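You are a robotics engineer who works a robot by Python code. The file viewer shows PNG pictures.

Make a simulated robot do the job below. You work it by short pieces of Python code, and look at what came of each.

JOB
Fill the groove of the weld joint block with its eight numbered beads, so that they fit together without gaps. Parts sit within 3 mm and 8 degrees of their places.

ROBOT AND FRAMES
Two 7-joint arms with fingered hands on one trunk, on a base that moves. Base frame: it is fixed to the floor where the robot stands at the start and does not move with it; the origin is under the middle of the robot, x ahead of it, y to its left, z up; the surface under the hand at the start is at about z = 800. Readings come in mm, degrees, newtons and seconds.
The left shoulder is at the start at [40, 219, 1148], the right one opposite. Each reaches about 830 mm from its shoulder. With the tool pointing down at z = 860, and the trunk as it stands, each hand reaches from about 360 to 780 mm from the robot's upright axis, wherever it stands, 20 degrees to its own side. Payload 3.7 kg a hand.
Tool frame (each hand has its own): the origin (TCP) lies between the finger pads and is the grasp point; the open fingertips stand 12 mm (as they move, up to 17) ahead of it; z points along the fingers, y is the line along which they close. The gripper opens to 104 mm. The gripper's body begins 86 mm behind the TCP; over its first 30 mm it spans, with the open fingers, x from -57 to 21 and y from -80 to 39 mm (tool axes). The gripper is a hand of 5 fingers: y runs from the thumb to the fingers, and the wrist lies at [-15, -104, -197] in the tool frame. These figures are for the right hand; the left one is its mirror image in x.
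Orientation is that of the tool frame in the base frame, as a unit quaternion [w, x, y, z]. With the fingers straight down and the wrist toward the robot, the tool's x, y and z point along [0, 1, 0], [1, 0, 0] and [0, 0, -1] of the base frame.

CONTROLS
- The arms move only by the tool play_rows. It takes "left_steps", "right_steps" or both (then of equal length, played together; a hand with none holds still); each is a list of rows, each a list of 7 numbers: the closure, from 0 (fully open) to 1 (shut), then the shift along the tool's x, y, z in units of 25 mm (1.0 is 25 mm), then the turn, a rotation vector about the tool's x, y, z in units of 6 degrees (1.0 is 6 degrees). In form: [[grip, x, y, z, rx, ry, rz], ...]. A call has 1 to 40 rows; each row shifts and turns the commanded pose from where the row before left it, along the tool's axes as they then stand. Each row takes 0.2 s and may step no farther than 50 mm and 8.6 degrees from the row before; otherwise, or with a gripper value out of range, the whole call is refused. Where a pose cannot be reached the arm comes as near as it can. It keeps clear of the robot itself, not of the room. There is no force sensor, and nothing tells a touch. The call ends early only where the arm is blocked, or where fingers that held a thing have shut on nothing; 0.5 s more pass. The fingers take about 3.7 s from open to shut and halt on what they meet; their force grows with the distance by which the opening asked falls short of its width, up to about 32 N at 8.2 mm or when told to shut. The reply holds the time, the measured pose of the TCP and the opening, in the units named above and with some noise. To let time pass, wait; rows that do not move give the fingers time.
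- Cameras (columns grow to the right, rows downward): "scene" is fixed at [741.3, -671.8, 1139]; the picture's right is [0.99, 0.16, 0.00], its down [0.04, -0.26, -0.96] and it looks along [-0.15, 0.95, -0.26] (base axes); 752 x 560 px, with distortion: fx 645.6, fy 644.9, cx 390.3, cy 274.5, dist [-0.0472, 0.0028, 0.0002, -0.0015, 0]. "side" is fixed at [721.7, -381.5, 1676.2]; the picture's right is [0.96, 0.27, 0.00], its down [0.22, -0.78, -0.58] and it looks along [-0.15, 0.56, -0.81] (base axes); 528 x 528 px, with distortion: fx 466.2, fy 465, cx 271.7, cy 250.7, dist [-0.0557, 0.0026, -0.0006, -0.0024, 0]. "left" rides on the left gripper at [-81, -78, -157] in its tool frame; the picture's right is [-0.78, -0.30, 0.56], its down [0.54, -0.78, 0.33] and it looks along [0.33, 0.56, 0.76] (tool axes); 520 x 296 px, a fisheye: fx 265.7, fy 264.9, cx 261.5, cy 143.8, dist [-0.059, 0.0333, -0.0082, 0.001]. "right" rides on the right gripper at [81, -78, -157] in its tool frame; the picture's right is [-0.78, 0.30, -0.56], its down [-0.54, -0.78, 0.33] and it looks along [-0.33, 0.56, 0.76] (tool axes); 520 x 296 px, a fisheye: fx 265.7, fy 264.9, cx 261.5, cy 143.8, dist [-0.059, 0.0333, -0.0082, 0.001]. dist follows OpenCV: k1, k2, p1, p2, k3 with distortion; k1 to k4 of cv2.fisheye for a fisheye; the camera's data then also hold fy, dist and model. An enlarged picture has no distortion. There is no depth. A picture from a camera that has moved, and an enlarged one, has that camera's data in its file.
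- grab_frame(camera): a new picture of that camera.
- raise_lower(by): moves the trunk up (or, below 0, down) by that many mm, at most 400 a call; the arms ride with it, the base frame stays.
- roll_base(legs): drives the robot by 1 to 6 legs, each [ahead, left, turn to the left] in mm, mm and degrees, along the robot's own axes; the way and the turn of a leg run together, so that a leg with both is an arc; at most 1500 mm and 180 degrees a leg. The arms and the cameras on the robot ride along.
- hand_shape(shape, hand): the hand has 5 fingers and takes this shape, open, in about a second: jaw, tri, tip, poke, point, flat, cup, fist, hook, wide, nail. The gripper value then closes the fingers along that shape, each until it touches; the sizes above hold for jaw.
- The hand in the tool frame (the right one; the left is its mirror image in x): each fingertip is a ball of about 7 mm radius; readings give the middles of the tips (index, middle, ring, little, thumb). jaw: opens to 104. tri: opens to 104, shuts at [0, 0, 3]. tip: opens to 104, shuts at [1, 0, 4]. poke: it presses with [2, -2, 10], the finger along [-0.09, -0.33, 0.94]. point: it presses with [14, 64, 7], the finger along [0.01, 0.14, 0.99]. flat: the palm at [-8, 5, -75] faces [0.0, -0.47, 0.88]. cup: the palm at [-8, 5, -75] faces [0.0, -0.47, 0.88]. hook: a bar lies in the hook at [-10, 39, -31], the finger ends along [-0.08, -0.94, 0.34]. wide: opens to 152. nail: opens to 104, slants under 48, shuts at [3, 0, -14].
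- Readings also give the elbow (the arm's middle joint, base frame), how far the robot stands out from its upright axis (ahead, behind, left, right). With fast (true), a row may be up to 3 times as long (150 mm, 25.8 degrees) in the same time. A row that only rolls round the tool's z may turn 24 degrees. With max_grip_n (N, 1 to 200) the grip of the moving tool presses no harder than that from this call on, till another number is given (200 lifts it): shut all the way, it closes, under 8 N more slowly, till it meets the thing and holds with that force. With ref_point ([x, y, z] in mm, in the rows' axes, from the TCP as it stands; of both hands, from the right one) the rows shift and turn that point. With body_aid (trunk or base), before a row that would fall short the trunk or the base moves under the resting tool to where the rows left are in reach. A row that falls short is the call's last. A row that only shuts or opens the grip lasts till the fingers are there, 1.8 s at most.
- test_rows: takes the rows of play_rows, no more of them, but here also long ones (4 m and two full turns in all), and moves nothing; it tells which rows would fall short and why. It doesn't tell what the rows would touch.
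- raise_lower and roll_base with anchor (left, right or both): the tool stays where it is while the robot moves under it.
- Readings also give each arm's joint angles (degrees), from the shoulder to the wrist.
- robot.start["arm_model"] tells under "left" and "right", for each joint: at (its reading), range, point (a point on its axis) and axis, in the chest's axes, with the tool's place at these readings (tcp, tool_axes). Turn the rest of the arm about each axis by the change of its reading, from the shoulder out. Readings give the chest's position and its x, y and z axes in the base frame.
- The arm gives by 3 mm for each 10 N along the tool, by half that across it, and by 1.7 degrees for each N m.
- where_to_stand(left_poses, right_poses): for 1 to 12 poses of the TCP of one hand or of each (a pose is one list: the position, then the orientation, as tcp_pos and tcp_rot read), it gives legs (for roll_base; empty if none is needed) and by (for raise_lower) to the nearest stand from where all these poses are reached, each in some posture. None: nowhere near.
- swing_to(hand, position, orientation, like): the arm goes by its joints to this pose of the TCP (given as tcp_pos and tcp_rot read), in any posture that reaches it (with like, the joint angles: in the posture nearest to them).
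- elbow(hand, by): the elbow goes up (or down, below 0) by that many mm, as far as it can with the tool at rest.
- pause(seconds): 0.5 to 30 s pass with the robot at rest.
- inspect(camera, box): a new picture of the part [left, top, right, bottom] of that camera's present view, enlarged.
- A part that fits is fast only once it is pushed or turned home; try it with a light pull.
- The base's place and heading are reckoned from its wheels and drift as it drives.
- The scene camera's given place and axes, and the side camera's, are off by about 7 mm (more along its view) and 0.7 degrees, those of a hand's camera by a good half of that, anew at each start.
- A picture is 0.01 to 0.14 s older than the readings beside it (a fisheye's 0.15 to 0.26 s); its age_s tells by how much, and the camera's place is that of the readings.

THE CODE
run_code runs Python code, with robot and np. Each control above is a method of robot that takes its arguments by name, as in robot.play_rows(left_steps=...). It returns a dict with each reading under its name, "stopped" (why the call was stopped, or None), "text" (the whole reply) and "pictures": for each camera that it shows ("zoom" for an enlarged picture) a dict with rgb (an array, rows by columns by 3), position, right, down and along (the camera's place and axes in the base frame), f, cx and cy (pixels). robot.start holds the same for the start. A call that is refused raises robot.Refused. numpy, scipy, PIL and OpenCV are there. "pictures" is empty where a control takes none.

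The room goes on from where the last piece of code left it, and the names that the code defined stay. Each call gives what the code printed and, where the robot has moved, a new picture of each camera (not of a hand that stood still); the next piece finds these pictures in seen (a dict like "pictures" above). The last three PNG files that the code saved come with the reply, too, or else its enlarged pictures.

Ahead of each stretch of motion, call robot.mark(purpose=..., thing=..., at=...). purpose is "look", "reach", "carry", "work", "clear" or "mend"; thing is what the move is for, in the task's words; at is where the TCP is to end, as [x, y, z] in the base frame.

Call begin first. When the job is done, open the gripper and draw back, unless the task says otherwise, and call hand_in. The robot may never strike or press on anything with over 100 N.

Request:
begin()

```text
The code runs in /workdir/runs/start0.
clock: 0.0
left_tcp_pos: [389.1, 293.8, 1120.0]
left_tcp_rot: [0.0, 0.707, 0.707, -0.001]
left_width: 103.5
left_shape: jaw
left_fingertips: [[-6.2, 58.0, 2.4], [10.7, 59.1, 3.4], [28.0, 60.6, 0.2], [43.4, 56.6, -19.1], [0.1, -58.7, 2.5]]
left_joint angles: [-4.8, 113.6, 31.5, 126.9, 96.8, -69.6, 50.1]
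left_elbow: [66.4, 506.8, 1280.7]
right_tcp_pos: [520.4, -68.3, 1092.7]
right_tcp_rot: [0.0, 0.707, 0.708, -0.001]
right_width: 103.8
right_shape: jaw
right_fingertips: [[5.0, 58.0, 2.7], [-10.7, 59.2, 4.4], [-28.0, 59.4, 0.1], [-42.5, 57.6, -19.4], [0.5, -58.6, 2.2]]
right_joint angles: [87.8, 23.5, -59.6, 100.1, -124.1, 105.8, -118.1]
right_elbow: [337.0, -330.9, 1146.8]
trunk travel left (down, up): [-385.0, 87.0]
robot x, y, heading: [1.6, 0.7, 0.0]
stands out: [597.0, 354.0, 584.0, 401.0]
chest position: [2.4, 0.7, 1146.5]
chest axes: [[1.0, 0.0, -0.0016], [0.0, 1.0, -0.0012], [0.0016, 0.0012, 1.0]]
at 0 s; pictures: scene, right, left, side
```

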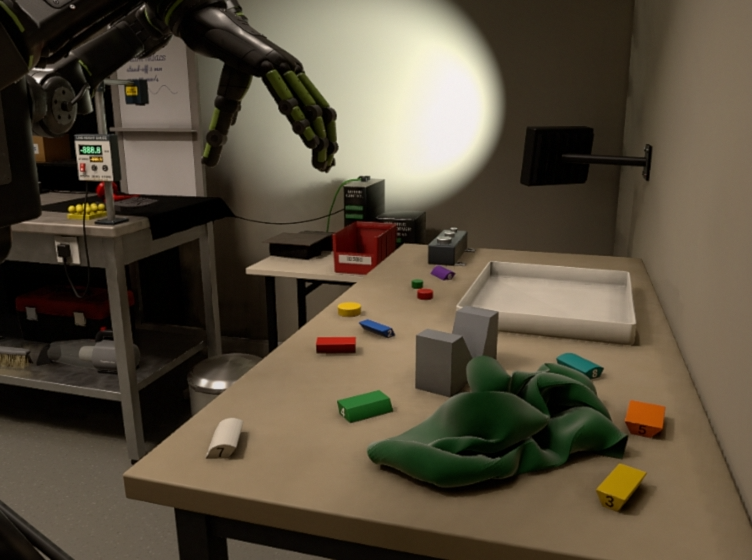

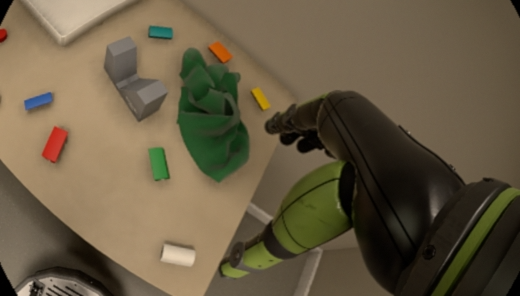

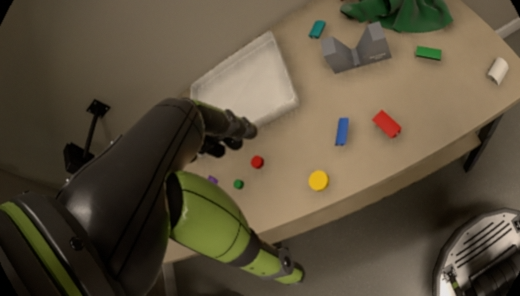

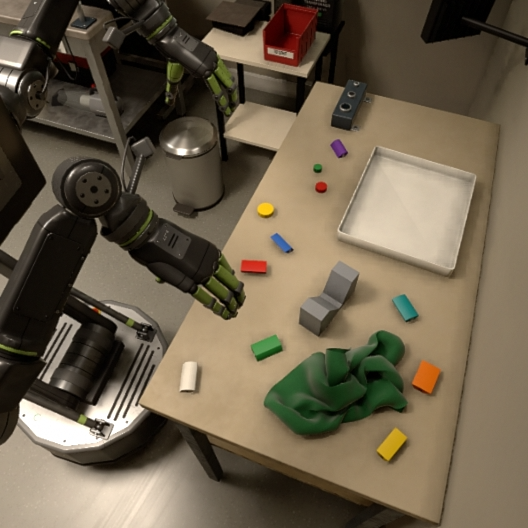

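```python
import numpy as np, cv2, json
from PIL import Image
S=robot.start
print(S.keys())
for k,v in S['pictures'].items():
    print(k,{kk:(vv if kk!='rgb' else vv.shape) for kk,vv in v.items()})
print(S['arm_model'])
def insp(cam,box,name=None):
    r=robot.inspect(camera=cam,box=list(box))
    p=r['pictures']['zoom']
    if name: Image.fromarray(p['rgb']).save(name)
    return p
p=insp('scene',[400,290,520,410],'a.png'); print({kk:(vv if kk!='rgb' else vv.shape) for kk,vv in p.items()})
p=insp('side',[285,250,375,340],'b.png'); print({kk:(vv if kk!='rgb' else vv.shape) for kk,vv in p.items()})
p=insp('left',[310,10,400,90],'c.png'); print({kk:(vv if kk!='rgb' else vv.shape) for kk,vv in p.items()})
```

```text
dict_keys(['stopped', 'text', 'clock', 'left_tcp_pos', 'left_tcp_rot', 'left_width', 'left_shape', 'left_fingertips', 'left_joint angles', 'left_elbow', 'right_tcp_pos', 'right_tcp_rot', 'right_width', 'right_shape', 'right_fingertips', 'right_joint angles', 'right_elbow', 'trunk travel left (down, up)', 'robot x, y, heading', 'stands out', 'chest position', 'chest axes', 'pictures', 'arm_model'])
scene {'position': array([ 741.3, -671.8, 1139. ]), 'right': array([0.9875, 0.1577, 0.    ]), 'down': array([ 0.0417, -0.2612, -0.9644]), 'along': array([-0.1521,  0.9523, -0.2645]), 'f': 645.6, 'cx': 390.3, 'cy': 274.5, 'fy': 644.9, 'dist': array([-0.0472,  0.0028,  0.0002, -0.0015,  0.    ]), 'model': 'radial', 'age_s': 0.1, 'rgb': (560, 752, 3)}
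right {'position': array([ 444.6,   12.2, 1248.8]), 'right': array([ 0.2982, -0.7755,  0.5565]), 'down': array([-0.7771, -0.5358, -0.3303]), 'along': array([ 0.5543, -0.3339, -0.7624]), 'f': 265.7, 'cx': 261.5, 'cy': 143.8, 'fy': 264.9, 'dist': array([-0.059 ,  0.0333, -0.0082,  0.001 ]), 'model': 'fisheye', 'age_s': 0.174, 'rgb': (296, 520, 3)}
left {'position': array([ 310.3,  212.6, 1277.7]), 'right': array([-0.2956, -0.7783, -0.554 ]), 'down': array([-0.7779,  0.5327, -0.3333]), 'along': array([ 0.5545,  0.3324, -0.7629]), 'f': 265.7, 'cx': 261.5, 'cy': 143.8, 'fy': 264.9, 'dist': array([-0.059 ,  0.0333, -0.0082,  0.001 ]), 'model': 'fisheye', 'age_s': 0.196, 'rgb': (296, 520, 3)}
side {'position': array([ 721.7, -381.5, 1676.2]), 'right': array([0.9641, 0.2656, 0.    ]), 'down': array([ 0.2159, -0.7834, -0.5828]), 'along': array([-0.1548,  0.5618, -0.8126]), 'f': 466.2, 'cx': 271.7, 'cy': 250.7, 'fy': 465.0, 'dist': array([-0.0557,  0.0026, -0.0006, -0.0024,  0.    ]), 'model': 'radial', 'age_s': 0.098, 'rgb': (528, 528, 3)}
{'left': {'at': [-4.78, 113.63, 31.52, 126.95, 96.78, -69.62, 50.11], 'range': [[-66.0, 170.0], [-23.0, 147.0], [-147.0, 147.0], [2.0, 144.0], [-164.0, 164.0], [-115.0, 115.0], [-172.0, 172.0]], 'point': [[38.2, 149.3, 0.8], [38.2, 217.8, 0.9], [41.3, 304.9, 39.0], [66.3, 504.1, 136.1], [142.2, 448.9, 155.4], [279.7, 305.9, 172.3], [313.0, 306.0, 128.4]], 'axis': [[0.0, -1.0, -0.0012], [0.9967, 0.0001, -0.0817], [-0.0328, -0.9157, -0.4006], [0.4573, 0.3427, -0.8207], [-0.6906, 0.7183, -0.0849], [-0.6104, -0.6418, -0.4643], [-0.6042, -0.0018, 0.7969]], 'slides': [False, False, False, False, False, False, False], 'tcp': [384.8, 291.2, -24.7], 'tool_axes': [[-0.0015, 1.0, 0.0011], [1.0, 0.0015, 0.0029], [0.0029, 0.0011, -1.0]]}, 'right': {'at': [87.79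, 23.54, -59.62, 100.09, -124.11, 105.83, -118.07], 'range': [[-66.0, 170.0], [-23.0, 147.0], [-147.0, 147.0], [2.0, 144.0], [-164.0, 164.0], [-115.0, 115.0], [-172.0, 172.0]], 'point': [[38.2, -152.0, 0.5], [38.2, -220.5, 0.4], [125.4, -258.5, -2.9], [336.0, -331.3, -0.6], [373.8, -256.9, 46.5], [413.0, -88.1, 144.5], [446.1, -88.0, 100.6]], 'axis': [[0.0, -1.0, -0.0012], [-0.037, 0.0012, -0.9993], [0.9162, -0.3993, -0.0344], [-0.1699, -0.4647, 0.869], [0.1969, 0.848, 0.492], [-0.7042, 0.4715, -0.5309], [0.6026, 0.0014, -0.7981]], 'slides': [False, False, False, False, False, False, False], 'tcp': [517.6, -72.8, -52.7], 'tool_axes': [[0.0, 1.0, 0.0018], [1.0, 0.0, 0.001], [0.001, 0.0018, -1.0]]}}
{'position': array([ 741.3, -671.8, 1139. ]), 'right': array([0.9875, 0.1577, 0.    ]), 'down': array([ 0.0417, -0.2612, -0.9644]), 'along': array([-0.1521,  0.9523, -0.2645]), 'f': 2997.8, 'cx': 50.6, 'cy': -72.0, 'age_s': 0.1, 'rgb': (561, 752, 3)}
{'position': array([ 721.7, -381.5, 1676.2]), 'right': array([0.9641, 0.2656, 0.    ]), 'down': array([ 0.2159, -0.7834, -0.5828]), 'along': array([-0.1548,  0.5618, -0.8126]), 'f': 2710.0, 'cx': -77.0, 'cy': 4.0, 'age_s': 0.098, 'rgb': (528, 528, 3)}
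{'position': array([ 310.3,  212.6, 1277.7]), 'right': array([-0.2956, -0.7783, -0.554 ]), 'down': array([-0.7779,  0.5327, -0.3333]), 'along': array([ 0.5545,  0.3324, -0.7629]), 'f': 1101.9, 'cx': -207.5, 'cy': 727.7, 'age_s': 0.196, 'rgb': (520, 520, 3)}
at 0 s; pictures: a.png, b.png, c.png
```

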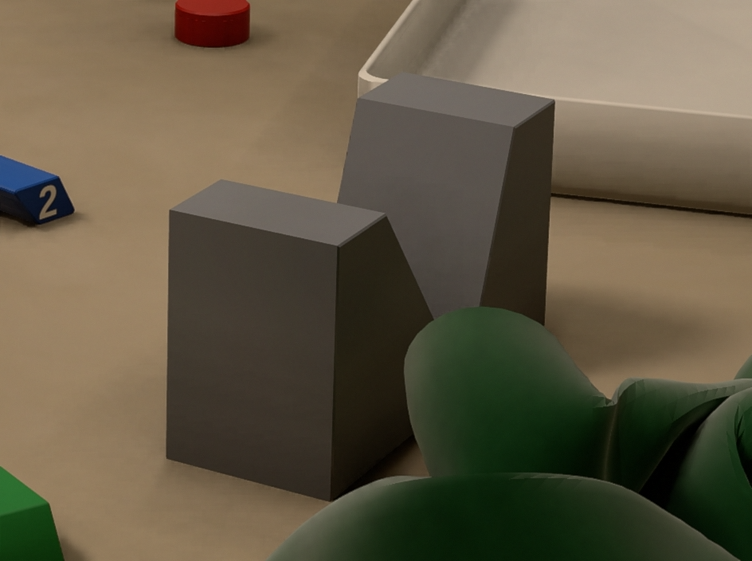

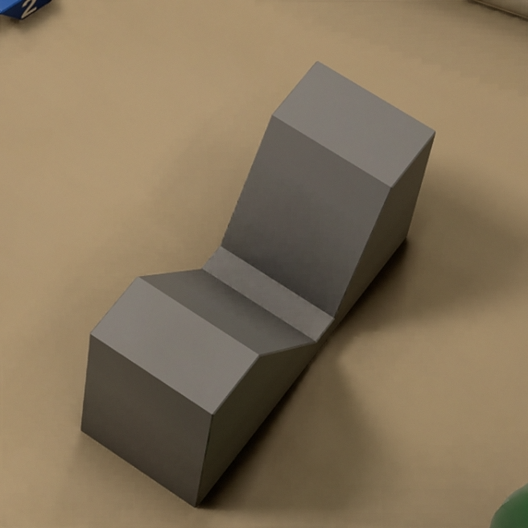

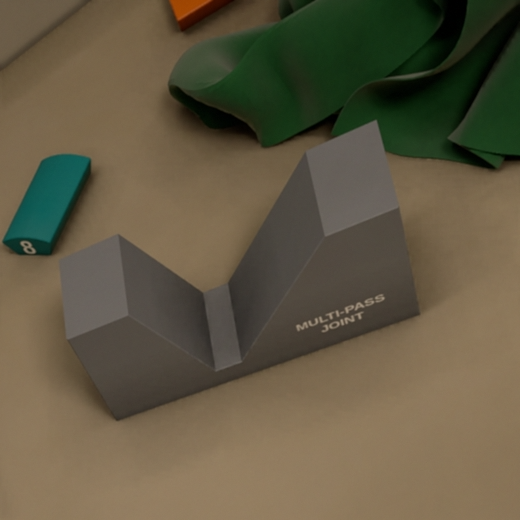

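```python
sc={'red':(336,345),'blue':(377,328),'yellow':(621,487),'green':(364,406),'orange':(645,419),'purple':(443,273),'white':(224,438),'teal':(580,365)}
sd={'red':(254,267),'blue':(282,243),'yellow':(391,445),'green':(267,347),'orange':(426,377),'purple':(339,148),'white':(188,377),'teal':(405,307)}
Z={}
def montage(ps,cols,name,size=None):
    ims=[p['rgb'] if isinstance(p,dict) else p for p in ps]
    if size: ims=[cv2.resize(i,size,interpolation=cv2.INTER_AREA) for i in ims]
    h=max(i.shape[0] for i in ims);w=max(i.shape[1] for i in ims)
    rows=(len(ims)+cols-1)//cols
    M=np.zeros((rows*h,cols*w,3),np.uint8)
    for k,i in enumerate(ims):
        M[(k//cols)*h:(k//cols)*h+i.shape[0],(k%cols)*w:(k%cols)*w+i.shape[1]]=i
    Image.fromarray(M).save(name)
for n,(u,v) in sc.items():
    Z['scene',n]=insp('scene',[u-36,v-27,u+36,v+27])
for n,(u,v) in sd.items():
    Z['side',n]=insp('side',[u-25,v-25,u+25,v+25])
names=list(sc)
montage([Z['scene',n] for n in names[:4]],2,'a.png')
montage([Z['scene',n] for n in names[4:]],2,'b.png')
montage([Z['side',n] for n in names],4,'c.png',(400,400))
print(Z['scene','red']['f'],Z['side','red']['f'])
```

```text
6679.6 4909.8
at 0 s; pictures: a.png, b.png, c.png
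```

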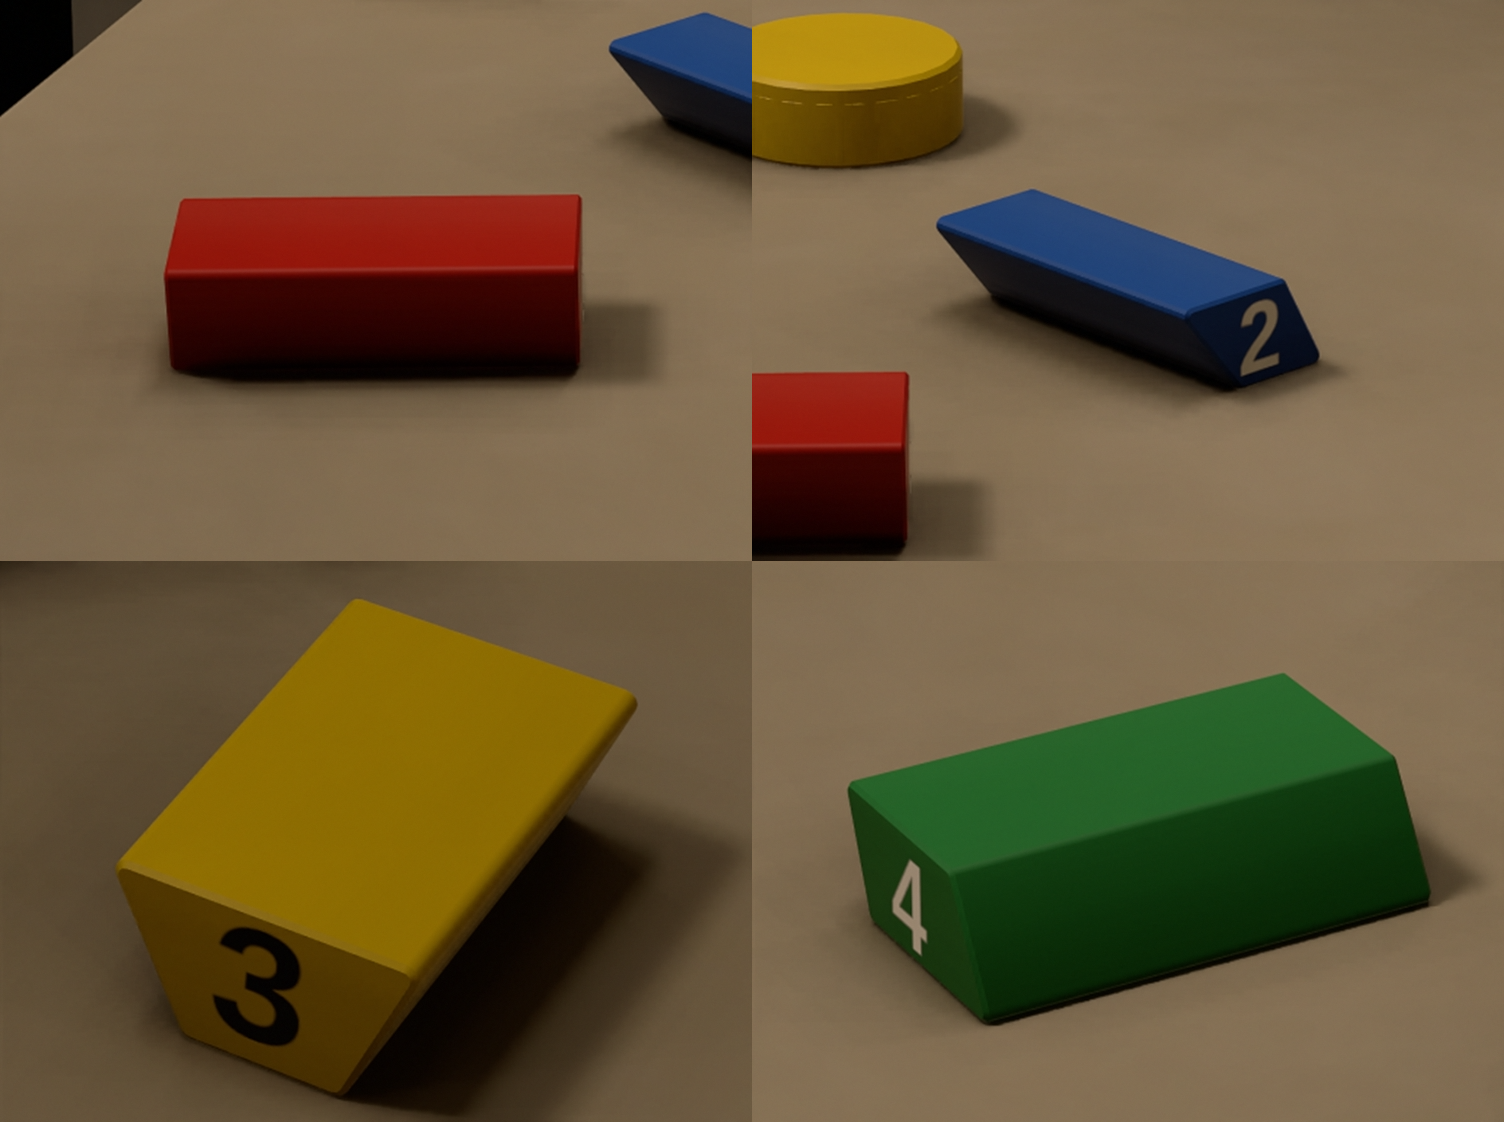

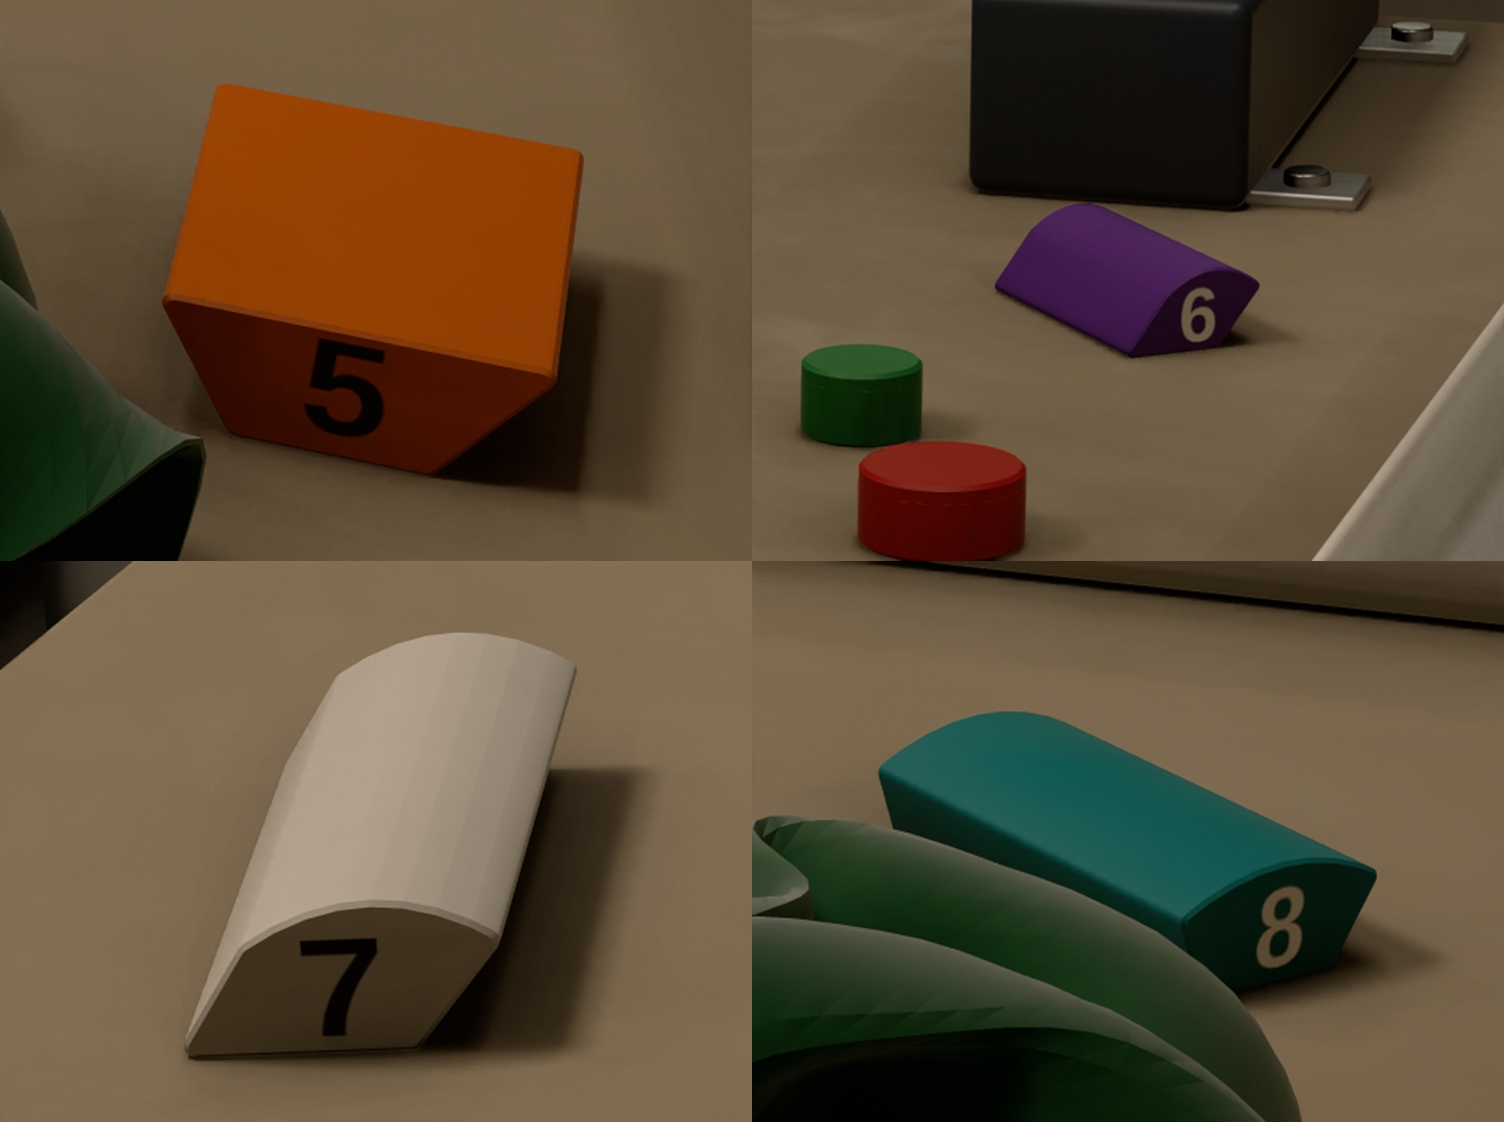

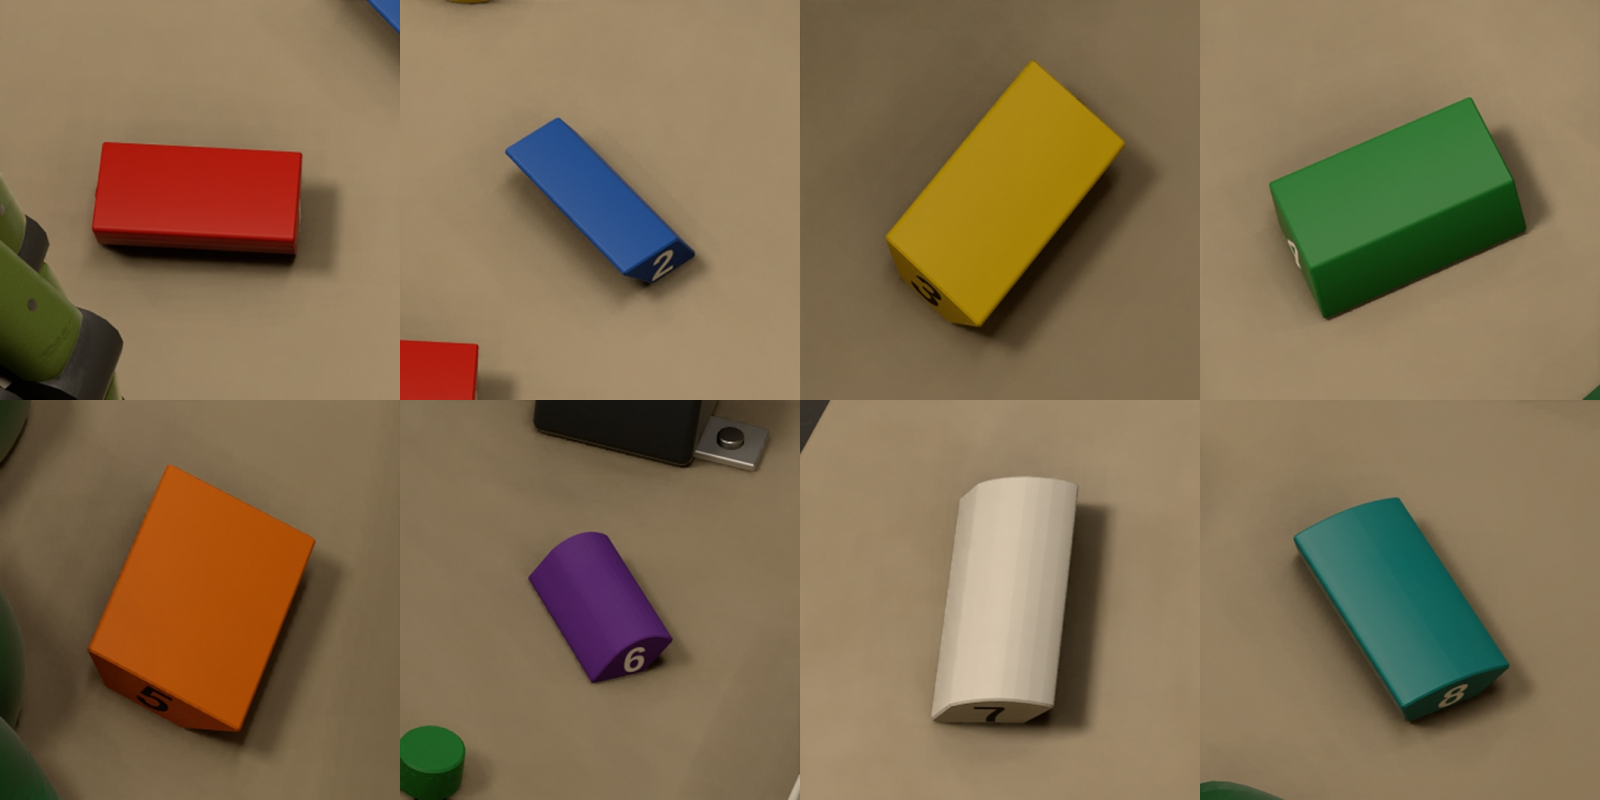

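```python
rc={'red':(55,144),'blue':(38,101),'yellow':(261,99),'green':(159,163),'orange':(220,52),'white':(178,255),'teal':(160,32)}
lc={'red':(387,124),'blue':(342,131),'green':(428,53),'white':(498,71),'teal':(317,29),'purple':(213,180)}
for n,(u,v) in rc.items():
    Z['right',n]=insp('right',[u-25,v-25,u+25,v+25])
for n,(u,v) in lc.items():
    Z['left',n]=insp('left',[u-22,v-22,u+22,v+22])
Z['right','block']=insp('right',[92,32,182,125])
Z['left','block']=insp('left',[315,12,397,80])
Z['scene','block']=insp('scene',[400,300,520,400])
Z['side','block']=insp('side',[287,255,371,339])
montage([Z['right',n] for n in list(rc)+['block']],4,'a.png')
montage([Z['left',n] for n in list(lc)+['block']],4,'b.png')
for k,p in Z.items(): print(k,p['rgb'].shape,p['f'],p['cx'],p['cy'],p['along'],p['position'])
import pickle; pickle.dump((Z,S),open('Z0.pkl','wb'))
```

```text
('scene', 'red') (561, 752, 3) 6679.6 938.0 -450.5 [-0.1521  0.9523 -0.2645] [ 741.3 -671.8 1139. ]
('scene', 'blue') (561, 752, 3) 6690.0 513.7 -274.8 [-0.1521  0.9523 -0.2645] [ 741.3 -671.8 1139. ]
('scene', 'yellow') (561, 752, 3) 6438.1 -1957.7 -1868.4 [-0.1521  0.9523 -0.2645] [ 741.3 -671.8 1139. ]
('scene', 'green') (561, 752, 3) 6658.7 647.1 -1080.7 [-0.1521  0.9523 -0.2645] [ 741.3 -671.8 1139. ]
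('scene', 'orange') (561, 752, 3) 6506.6 -2223.7 -1194.7 [-0.1521  0.9523 -0.2645] [ 741.3 -671.8 1139. ]
('scene', 'purple') (561, 752, 3) 6690.0 -170.9 295.7 [-0.1521  0.9523 -0.2645] [ 741.3 -671.8 1139. ]
('scene', 'white') (561, 752, 3) 6576.8 2079.1 -1397.0 [-0.1521  0.9523 -0.2645] [ 741.3 -671.8 1139. ]
('scene', 'teal') (561, 752, 3) 6607.2 -1579.6 -652.8 [-0.1521  0.9523 -0.2645] [ 741.3 -671.8 1139. ]
('side', 'red') (528, 528, 3) 4909.8 450.6 91.8 [-0.1548  0.5618 -0.8126] [ 721.7 -381.5 1676.2]
('side', 'blue') (528, 528, 3) 4909.8 155.1 345.0 [-0.1548  0.5618 -0.8126] [ 721.7 -381.5 1676.2]
('side', 'yellow') (528, 528, 3) 4661.4 -951.9 -1716.7 [-0.1548  0.5618 -0.8126] [ 721.7 -381.5 1676.2]
('side', 'green') (528, 528, 3) 4866.5 312.3 -747.5 [-0.1548  0.5618 -0.8126] [ 721.7 -381.5 1676.2]
('side', 'orange') (528, 528, 3) 4725.1 -1323.2 -1037.6 [-0.1548  0.5618 -0.8126] [ 721.7 -381.5 1676.2]
('side', 'purple') (528, 528, 3) 4840.9 -439.8 1338.9 [-0.1548  0.5618 -0.8126] [ 721.7 -381.5 1676.2]
('side', 'white') (528, 528, 3) 4815.7 1132.7 -1052.4 [-0.1548  0.5618 -0.8126] [ 721.7 -381.5 1676.2]
('side', 'teal') (528, 528, 3) 4798.9 -1120.2 -322.3 [-0.1548  0.5618 -0.8126] [ 721.7 -381.5 1676.2]
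('right', 'red') (520, 520, 3) 1229.8 1551.7 258.6 [ 0.5543 -0.3339 -0.7624] [ 444.6   12.2 1248.8]
('right', 'blue') (520, 520, 3) 950.2 1435.8 497.5 [ 0.5543 -0.3339 -0.7624] [ 444.6   12.2 1248.8]
('right', 'yellow') (520, 520, 3) 1939.8 263.7 596.3 [ 0.5543 -0.3339 -0.7624] [ 444.6   12.2 1248.8]
('right', 'green') (520, 520, 3) 1939.8 1071.2 103.3 [ 0.5543 -0.3339 -0.7624] [ 444.6   12.2 1248.8]
('right', 'orange') (520, 520, 3) 1939.8 591.9 987.3 [ 0.5543 -0.3339 -0.7624] [ 444.6   12.2 1248.8]
('right', 'white') (520, 520, 3) 1896.9 950.1 -657.4 [ 0.5543 -0.3339 -0.7624] [ 444.6   12.2 1248.8]
('right', 'teal') (520, 520, 3) 1800.6 1073.5 1157.3 [ 0.5543 -0.3339 -0.7624] [ 444.6   12.2 1248.8]
('left', 'red') (520, 520, 3) 1939.8 -762.5 427.1 [ 0.5545  0.3324 -0.7629] [ 310.3  212.6 1277.7]
('left', 'blue') (520, 520, 3) 1939.8 -358.3 360.4 [ 0.5545  0.3324 -0.7629] [ 310.3  212.6 1277.7]
('left', 'green') (520, 520, 3) 1516.4 -964.3 935.1 [ 0.5545  0.3324 -0.7629] [ 310.3  212.6 1277.7]
('left', 'white') (520, 520, 3) 847.6 -946.3 641.8 [ 0.5545  0.3324 -0.7629] [ 310.3  212.6 1277.7]
('left', 'teal') (520, 520, 3) 1939.8 -198.4 1201.7 [ 0.5545  0.3324 -0.7629] [ 310.3  212.6 1277.7]
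('left', 'purple') (520, 520, 3) 1939.8 626.8 -16.4 [ 0.5545  0.3324 -0.7629] [ 310.3  212.6 1277.7]
('right', 'block') (520, 520, 3) 995.3 828.9 570.9 [ 0.5543 -0.3339 -0.7624] [ 444.6   12.2 1248.8]
('left', 'block') (520, 520, 3) 1208.1 -253.1 788.1 [ 0.5545  0.3324 -0.7629] [ 310.3  212.6 1277.7]
('scene', 'block') (561, 752, 3) 3595.4 -14.2 -142.1 [-0.1521  0.9523 -0.2645] [ 741.3 -671.8 1139. ]
('side', 'block') (528, 528, 3) 2903.6 -95.2 -26.7 [-0.1548  0.5618 -0.8126] [ 721.7 -381.5 1676.2]
at 0 s; pictures: none, as the robot has not moved
```

View /workdir/runs/start0/a.png

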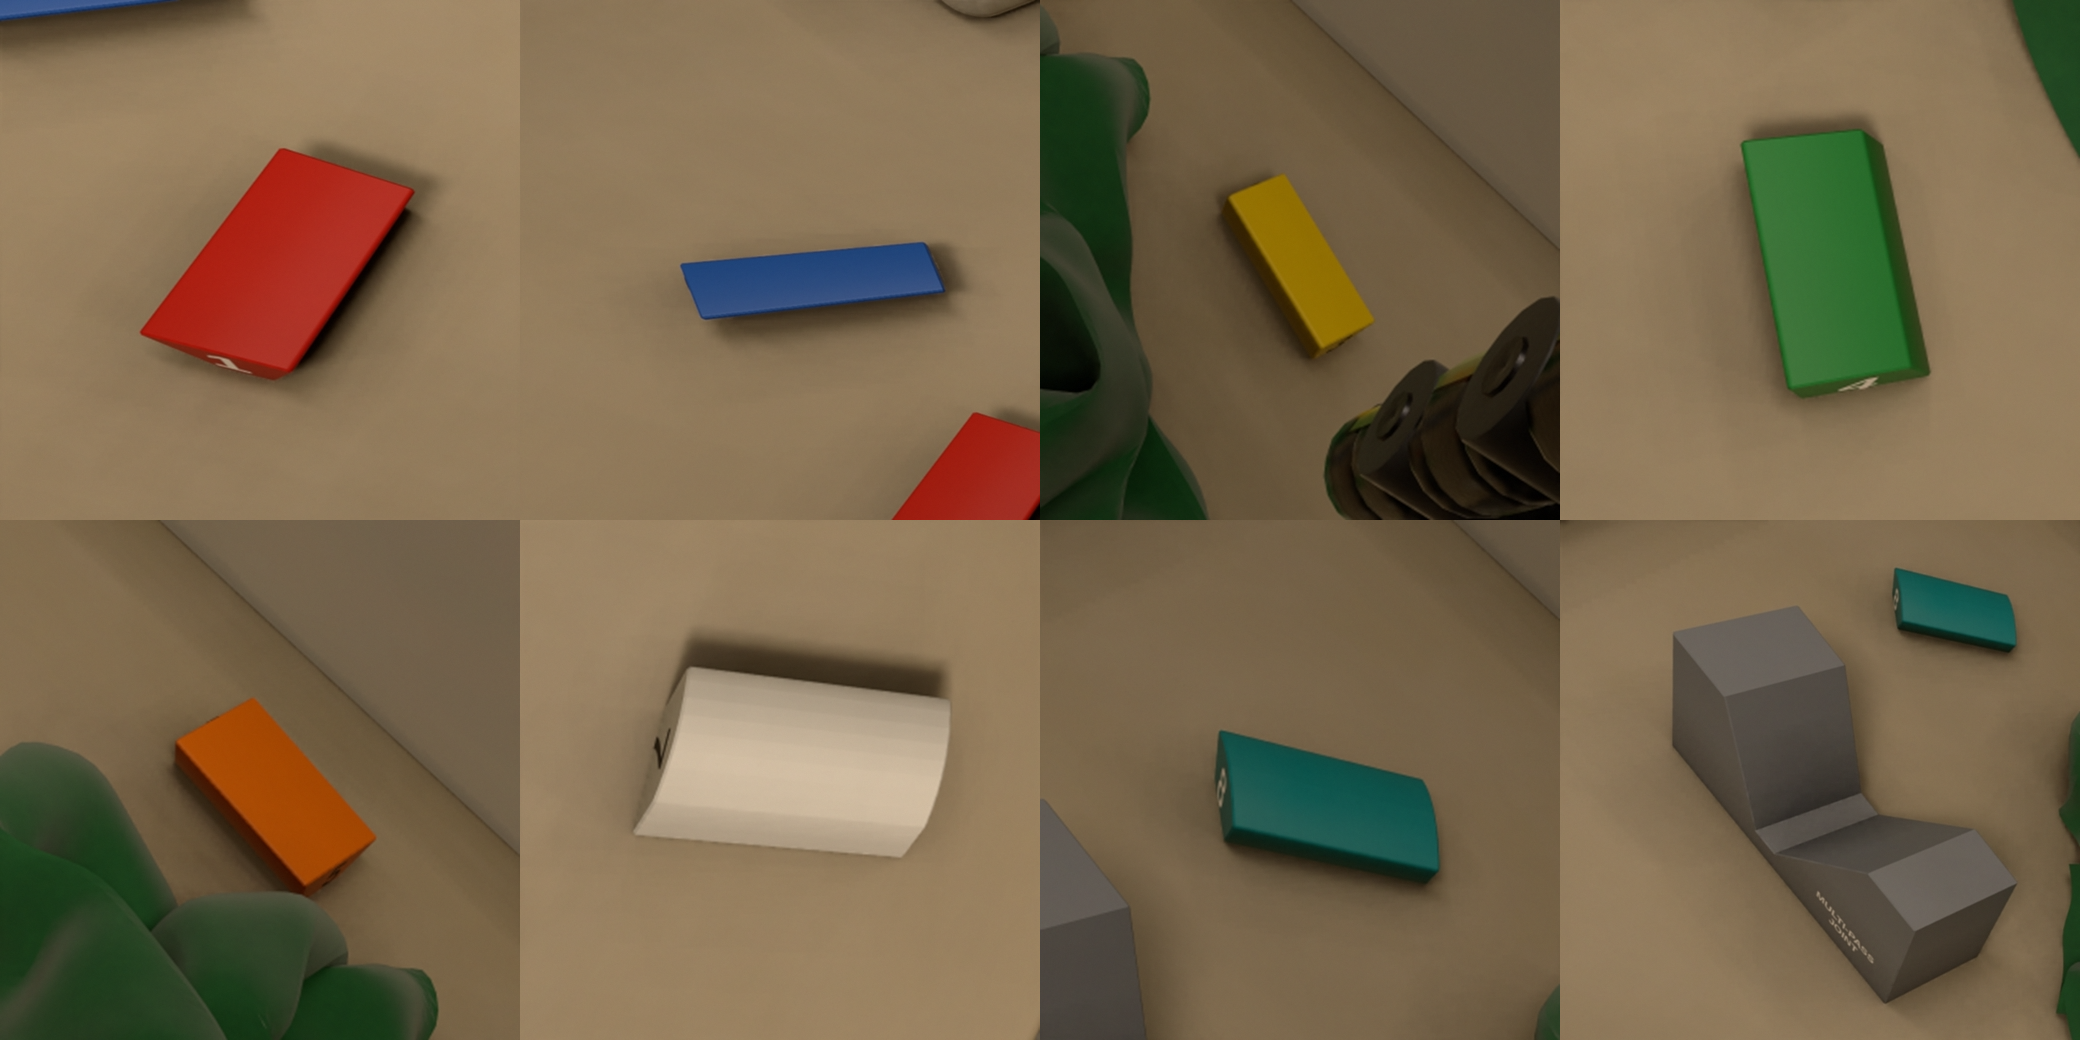

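View /workdir/runs/start0/b.png

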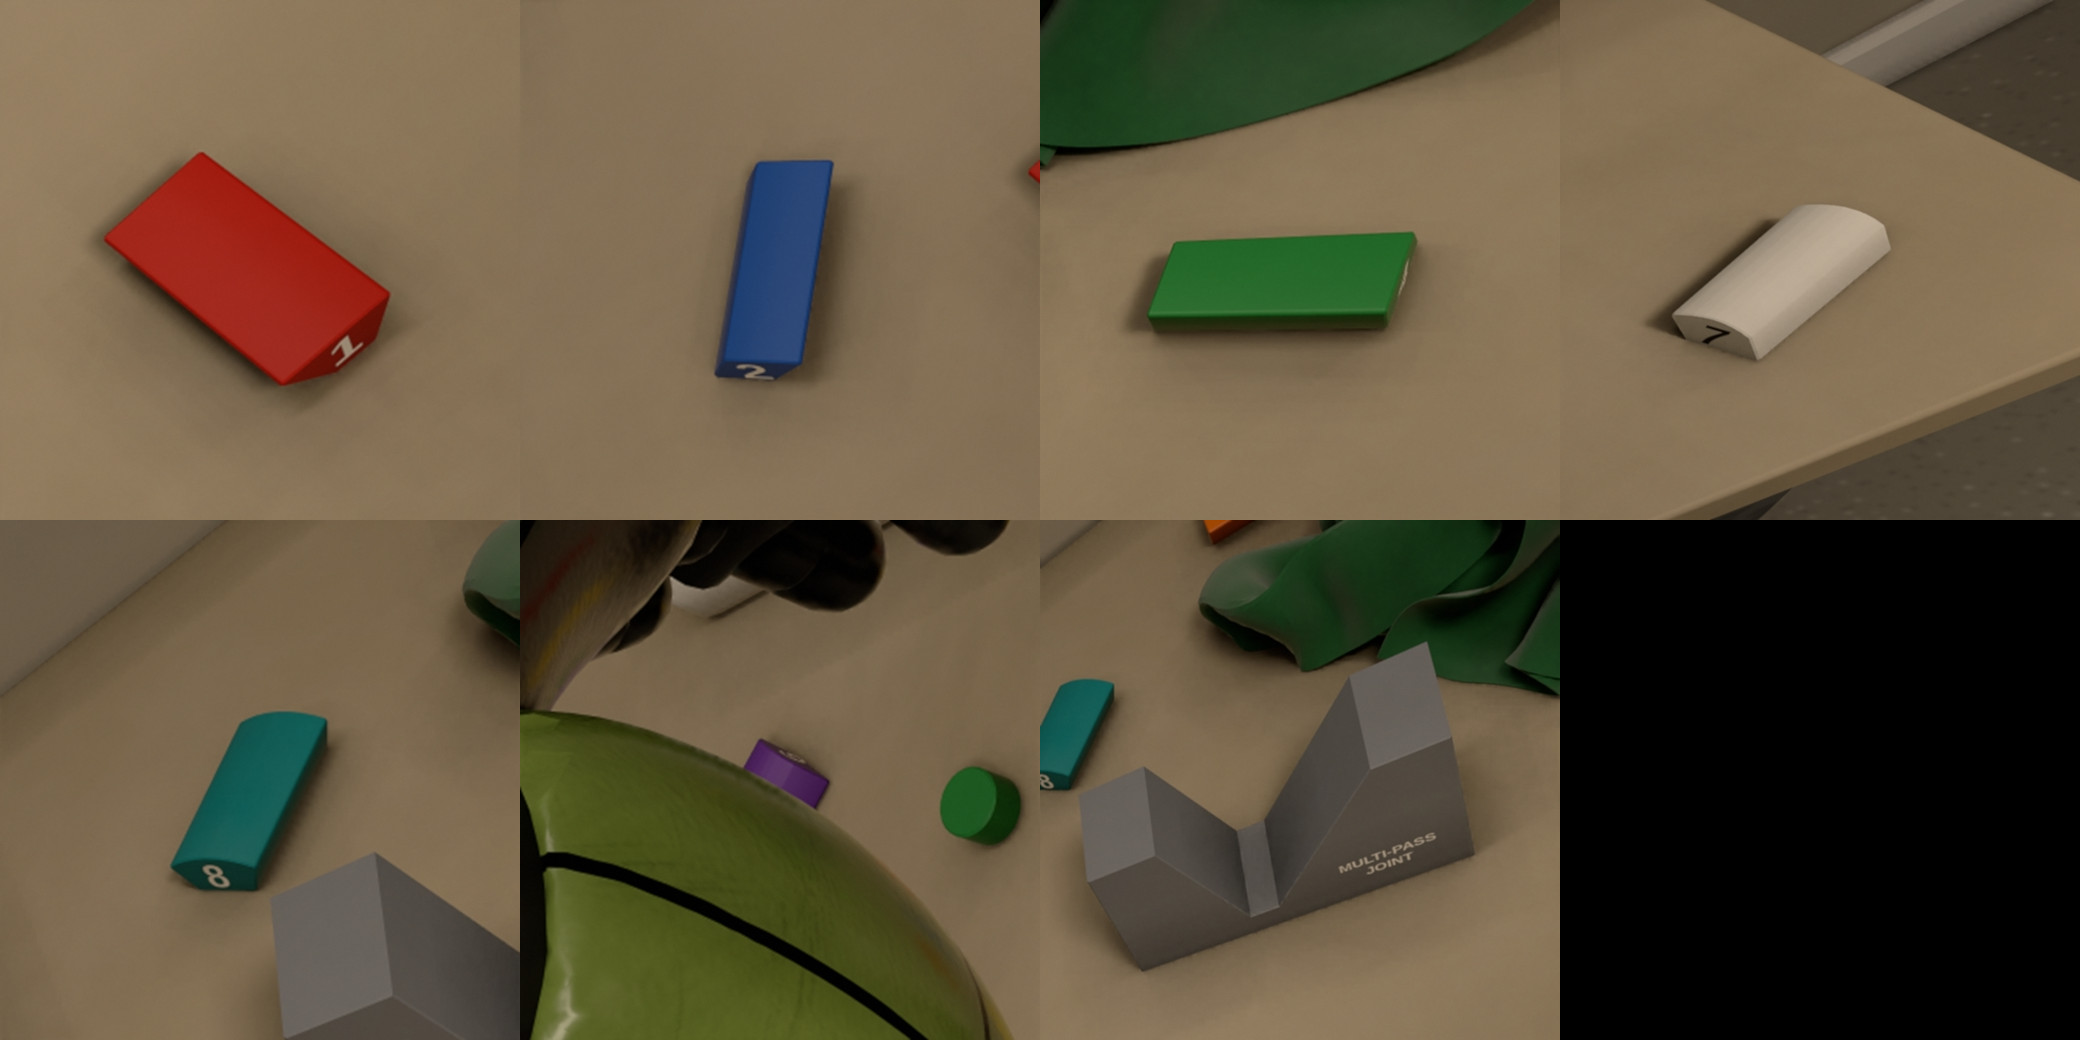

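```python
montage([Z['scene','block'],Z['side','block']],2,'blk.png')
```

```text
at 0 s; pictures: blk.png
```

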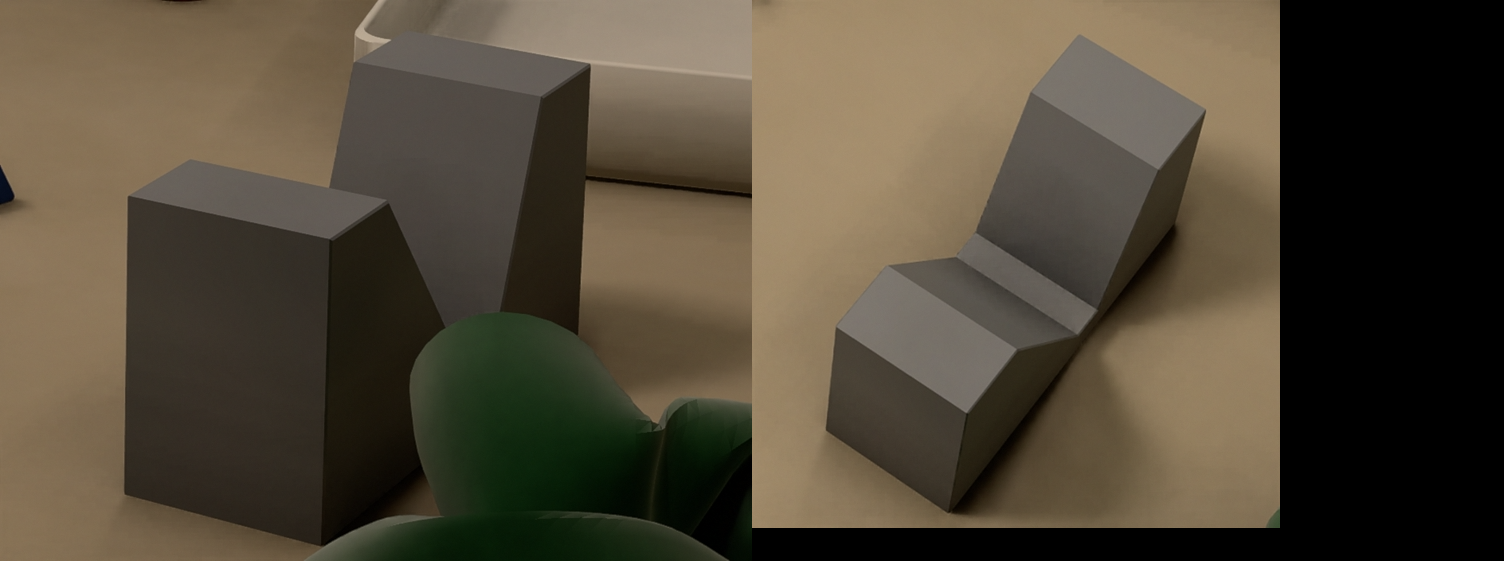

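```python
from scipy.optimize import least_squares
from scipy.spatial.transform import Rotation as Rot
OBS={}
OBS['scene','block']={(0,-1):(125,494),(0,1):(322,546),(1,-1):(128,196),(1,1):(331,239),(2,-1):(189,159),(2,1):(388,201),(5,-1):(354,63),(5,1):(541,97),(6,1):(591,64)}
OBS['side','block']={(0,-1):(74,430),(0,1):(197,512),(1,-1):(84,327),(1,1):(215,413),(2,-1):(137,265),(2,1):(267,349),(3,-1):(205,256),(3,1):(326,335),(4,-1):(224,232),(4,1):(346,309),(5,-1):(279,92),(5,1):(407,170),(6,-1):(327,34),(6,1):(454,110),(7,1):(423,224)}
OBS['right','block']={(7,-1):(113,225),(6,-1):(113,113),(6,1):(239,86),(5,-1):(164,177),(5,1):(285,145),(4,-1):(196,310),(4,1):(301,274),(3,-1):(215,333),(3,1):(318,295),(2,-1):(309,353),(2,1):(415,309),(1,-1):(355,411),(1,1):(456,363),(0,-1):(326,482),(0,1):(417,436)}
OBS['left','block']={(7,-1):(103,450),(6,-1):(49,361),(6,1):(39,274),(5,-1):(115,336),(5,1):(104,247),(4,-1):(211,396),(4,1):(198,310),(3,-1):(239,386),(3,1):(225,300),(2,-1):(331,249),(2,1):(310,155),(1,-1):(412,217),(1,1):(388,122),(0,-1):(434,334)}
BL,BR,TR,TL=0,1,2,3
OBS['scene','red']={(TL,-1):(182,199),(TL,1):(581,195),(TR,-1):(165,272),(TR,1):(582,268),(BR,-1):(172,370),(BR,1):(579,367)}
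OBS['side','red']={(TL,-1):(103,142),(TL,1):(302,153),(TR,-1):(93,230),(TR,1):(296,241),(BR,-1):(100,245),(BR,1):(295,255)}
OBS['right','red']={(TL,-1):(140,333),(TL,1):(281,148),(TR,1):(415,190),(TR,-1):(291,372),(BR,-1):(275,379)}
OBS['left','red']={(TL,1):(104,239),(TR,1):(202,152),(TR,-1):(390,294),(TL,-1):(283,385),(BR,-1):(381,333),(BL,-1):(335,373)}
OBS['scene','blue']={(TL,-1):(434,317),(TR,-1):(531,280),(BR,-1):(568,358),(BL,-1):(486,388),(TL,1):(184,222),(TR,1):(281,189),(BL,1):(241,296)}
OBS['side','blue']={(TL,-1):(224,273),(TR,-1):(279,236),(BR,-1):(295,254),(BL,-1):(249,284),(TL,1):(105,152),(TR,1):(159,117)}
OBS['right','blue']={(TR,1):(161,264),(TL,1):(182,319),(TL,-1):(425,292),(TR,-1):(406,242)}
OBS['left','blue']={(TR,1):(206,361),(TL,1):(282,363),(BR,1):(195,376),(TR,-1):(237,162),(TL,-1):(313,161)}
OBS['scene','yellow']={(TL,-1):(117,305),(TR,-1):(412,416),(BR,-1):(342,534),(BL,-1):(185,472),(TL,1):(356,37),(TR,1):(638,135)}
OBS['side','yellow']={(TL,-1):(87,237),(TR,-1):(180,326),(TL,1):(232,60),(TR,1):(325,143)}
OBS['right','yellow']={(TL,1):(189,197),(TR,1):(244,174),(TR,-1):(334,321),(TL,-1):(283,349),(BL,-1):(275,357),(BL,1):(182,214)}
OBS['scene','green']={(TL,-1):(96,223),(TR,-1):(201,313),(BR,-1):(236,462),(BL,-1):(120,358),(TL,1):(533,112),(TR,1):(643,196),(BR,1):(679,338)}
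OBS['side','green']={(TL,-1):(69,185),(TR,-1):(112,266),(BR,-1):(126,318),(TL,1):(270,97),(TR,1):(313,179),(BR,1):(326,230)}
OBS['right','green']={(TL,1):(181,142),(TR,1):(303,129),(BR,1):(323,146),(BR,-1):(370,375),(TR,-1):(351,370),(TL,-1):(228,387),(BL,-1):(241,397)}
OBS['left','green']={(TR,1):(135,242),(TR,-1):(377,232),(TL,-1):(346,314),(TL,1):(109,316)}
OBS['scene','orange']={(TL,-1):(163,298),(TR,-1):(557,378),(BR,-1):(436,474),(BL,-1):(229,433),(TL,1):(219,83),(TR,1):(584,152)}
OBS['side','orange']={(TL,-1):(89,250),(TR,-1):(239,331),(TL,1):(169,64),(TR,1):(316,141),(BL,-1):(104,284),(BR,-1):(187,329)}
OBS['right','orange']={(TL,1):(176,221),(TR,1):(253,178),(TR,-1):(376,318),(TL,-1):(306,368)}
OBS['scene','purple']={(BL,-1):(380,356),(BR,-1):(468,347),(TR,-1):(508,283),(TL,-1):(420,293),(BL,1):(243,288),(TL,1):(281,229)}
OBS['side','purple']={(BL,-1):(193,283),(BR,-1):(250,268),(TR,-1):(272,239),(BL,1):(129,178),(TR,1):(207,136),(TL,1):(150,149)}
OBS['scene','white']={(BL,-1):(186,496),(BR,-1):(420,486),(TR,-1):(500,376),(TL,-1):(241,386),(TL,1):(337,114),(TR,1):(577,105),(BL,1):(287,204)}
OBS['side','white']={(BL,-1):(132,321),(BR,-1):(228,323),(TR,-1):(254,306),(TL,-1):(151,304),(BL,1):(160,99),(TL,1):(178,83),(TR,1):(278,85)}
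OBS['right','white']={(TR,1):(169,147),(TR,-1):(430,181),(BL,-1):(382,337),(BL,1):(114,313),(TL,1):(136,279),(TL,-1):(406,305)}
OBS['left','white']={(TR,1):(113,316),(BL,1):(198,360),(TL,1):(192,335),(BL,-1):(330,249),(TL,-1):(325,226),(BR,1):(126,339)}
OBS['scene','teal']={(TL,-1):(430,358),(TR,-1):(625,312),(BR,-1):(583,403),(TL,1):(126,209)}
OBS['side','teal']={(TL,-1):(201,305),(TR,-1):(309,265),(BR,-1):(283,295),(BL,-1):(211,322),(TL,1):(93,138),(TR,1):(199,98)}
OBS['right','teal']={(TR,1):(181,210),(TR,-1):(383,260),(TL,-1):(399,352),(TL,1):(189,308),(BL,1):(186,322),(BL,-1):(388,363)}
OBS['left','teal']={(TR,1):(171,347),(TL,1):(258,347),(BL,1):(255,370),(BR,1):(196,369),(TL,-1):(327,199),(TR,-1):(241,203)}
for n in names:
    OBS['side',n]={k:(v[0]*528/400,v[1]*528/400) for k,v in OBS['side',n].items()}
cams=['scene','side','right','left']
def camR(p):
    R=np.array([p['right'],p['down'],p['along']]).T
    U,_,Vt=np.linalg.svd(R); return U@Vt
def campose(p,d):
    R=camR(p); return np.array(p['position'])+R@d[:3], R@Rot.from_rotvec(np.radians(d[3:6])).as_matrix()
def proj(p,d,X):
    c,R=campose(p,d); Y=(np.atleast_2d(X)-c)@R
    return np.stack([p['f']*Y[:,0]/Y[:,2]+p['cx'],p['f']*Y[:,1]/Y[:,2]+p['cy']],1)
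def ray(p,d,uv):
    c,R=campose(p,d); v=R@np.array([(uv[0]-p['cx'])/p['f'],(uv[1]-p['cy'])/p['f'],1]); return c,v/np.linalg.norm(v)
def onplane(p,d,uv,z):
    c,v=ray(p,d,uv); return c+v*(z-c[2])/v[2]
def profile(n,q):
    if n=='block':
        W,H,T,R,h0=q[4:9]
        return np.array([(-W,0),(-W,H),(-T,H),(-R,h0),(R,h0),(T,H),(W,H),(W,0)])
    b,tr,tl,h=q[4:8]
    return np.array([(b/2,0),(-b/2,0),(tr,h),(tl,h)])
def vert(n,q,zt,i,s):
    pr=profile(n,q); ps=np.radians(q[2]); a=np.array([np.cos(ps),np.sin(ps),0]); u=np.array([-a[1],a[0],0])
    return np.array([q[0],q[1],zt])+a*s*q[3]/2+u*pr[i,0]+np.array([0,0,pr[i,1]])
Q={}
z6=np.zeros(6)
for n in names:
    o=OBS['side',n]; p=Z['side',n]
    A=onplane(p,z6,o[TR,-1],812);B=onplane(p,z6,o[TR,1],812)
    c=onplane(p,z6,(264,264),808)
    Q[n]=np.array([c[0],c[1],np.degrees(np.arctan2(*(B-A)[1::-1])),50,20,-12,12,14.])
c=onplane(Z['side','block'],z6,(275,283),810)
Q['block']=np.array([c[0],c[1],-20,50,70,70,45,6,10.])
objs=names+['block']
def unpack(x):
    D={c:x[6*i:6*i+6] for i,c in enumerate(cams)}; zt=x[24]; k=25; q={}
    for n in objs:
        m=len(Q[n]); q[n]=x[k:k+m]; k+=m
    return D,zt,q
def res(x):
    D,zt,q=unpack(x); r=[]
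    for (c,n),o in OBS.items():
        X=np.array([vert(n,q[n],zt,*k) for k in o]); uv=np.array(list(o.values()))
        p=Z[c,n]; dist=np.linalg.norm(X[0]-p['position'])
        sig=np.hypot(1.0,0.3*p['f']/dist)
        r.append(((proj(p,D[c],X)-uv)/sig).ravel())
    for c in cams:
        s=1 if c in('scene','side') else .55
        r.append(D[c]/(np.array([4,4,6,.4,.4,.4])*s))
    r.append([(zt-800)/10])
    return np.concatenate(r)
x0=np.concatenate([np.zeros(24),[800]]+[Q[n] for n in objs])
sol=least_squares(res,x0,loss='soft_l1')
D,zt,Q=unpack(sol.x)
np.set_printoptions(precision=2,suppress=True,linewidth=160)
print(np.sqrt(np.mean(sol.fun**2)),zt)
for c in cams: print(c,D[c])
for n in objs: print(n,Q[n])
cov=np.linalg.inv(sol.jac.T@sol.jac); print(unpack(np.sqrt(np.diag(cov))))
```

```text
3.6036771528818163 803.980317694466
scene [ 3.98 -7.52 -3.16  0.36 -0.72 -0.26]
side [-6.09 -0.39  6.98  0.13 -0.1   0.07]
right [ 0.76  2.89 -1.05  0.22 -0.09  0.13]
left [-1.   -0.52  3.78  0.27  0.    0.04]
red [523.71 158.71  11.74  55.33  12.03 -11.37  17.81  15.85]
blue [568.9  248.5  143.14  55.1   16.74  -1.2   18.61  13.85]
yellow [ 866.36 -135.63   60.12   55.26   13.75  -11.75   14.28   13.82]
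green [604.25 -15.9   40.4   55.21  27.76  -6.01  19.41  13.96]
orange [912.46   6.16  74.31  55.54  20.74 -20.16  18.02  13.65]
purple [630.98 594.41 124.63  55.22  20.33 -17.85   1.99  11.33]
white [ 470.91 -112.34  104.68   55.32   22.67  -19.27    5.17   11.41]
teal [857.43 147.93 127.48  55.09  22.39 -16.47  16.36  11.24]
block [699.36 113.65 -22.26  49.07  69.38  69.82  41.21   5.86  26.69]
({'scene': array([3.41, 2.93, 4.98, 0.03, 0.16, 0.05]), 'side': array([3.25, 2.41, 4.56, 0.09, 0.13, 0.14]), 'right': array([1.84, 2.23, 2.34, 0.11, 0.09, 0.13]), 'left': array([2.11, 1.96, 2.7 , 0.13, 0.1 , 0.13])}, np.float64(3.66272920578733), {'red': array([2.46, 2.07, 0.23, 0.4 , 0.49, 0.29, 0.3 , 0.27]), 'blue': array([2.63, 2.38, 0.27, 0.43, 0.5 , 0.33, 0.34, 0.29]), 'yellow': array([3.81, 2.51, 0.27, 0.44, 0.4 , 0.28, 0.28, 0.26]), 'green': array([2.64, 1.98, 0.25, 0.4 , 0.41, 0.26, 0.29, 0.21]), 'orange': array([4.04, 2.31, 0.25, 0.45, 0.43, 0.3 , 0.29, 0.26]), 'purple': array([3.24, 4.25, 0.41, 0.59, 0.88, 0.55, 0.61, 0.3 ]), 'white': array([2.36, 2.14, 0.22, 0.4 , 0.3 , 0.24, 0.19, 0.24]), 'teal': array([3.78, 2.35, 0.27, 0.42, 0.58, 0.37, 0.37, 0.26]), 'block': array([3.01, 2.07, 0.18, 0.37, 0.47, 0.49, 0.33, 0.28, 0.49])})
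at 0 s; pictures: none, as the robot has not moved
```

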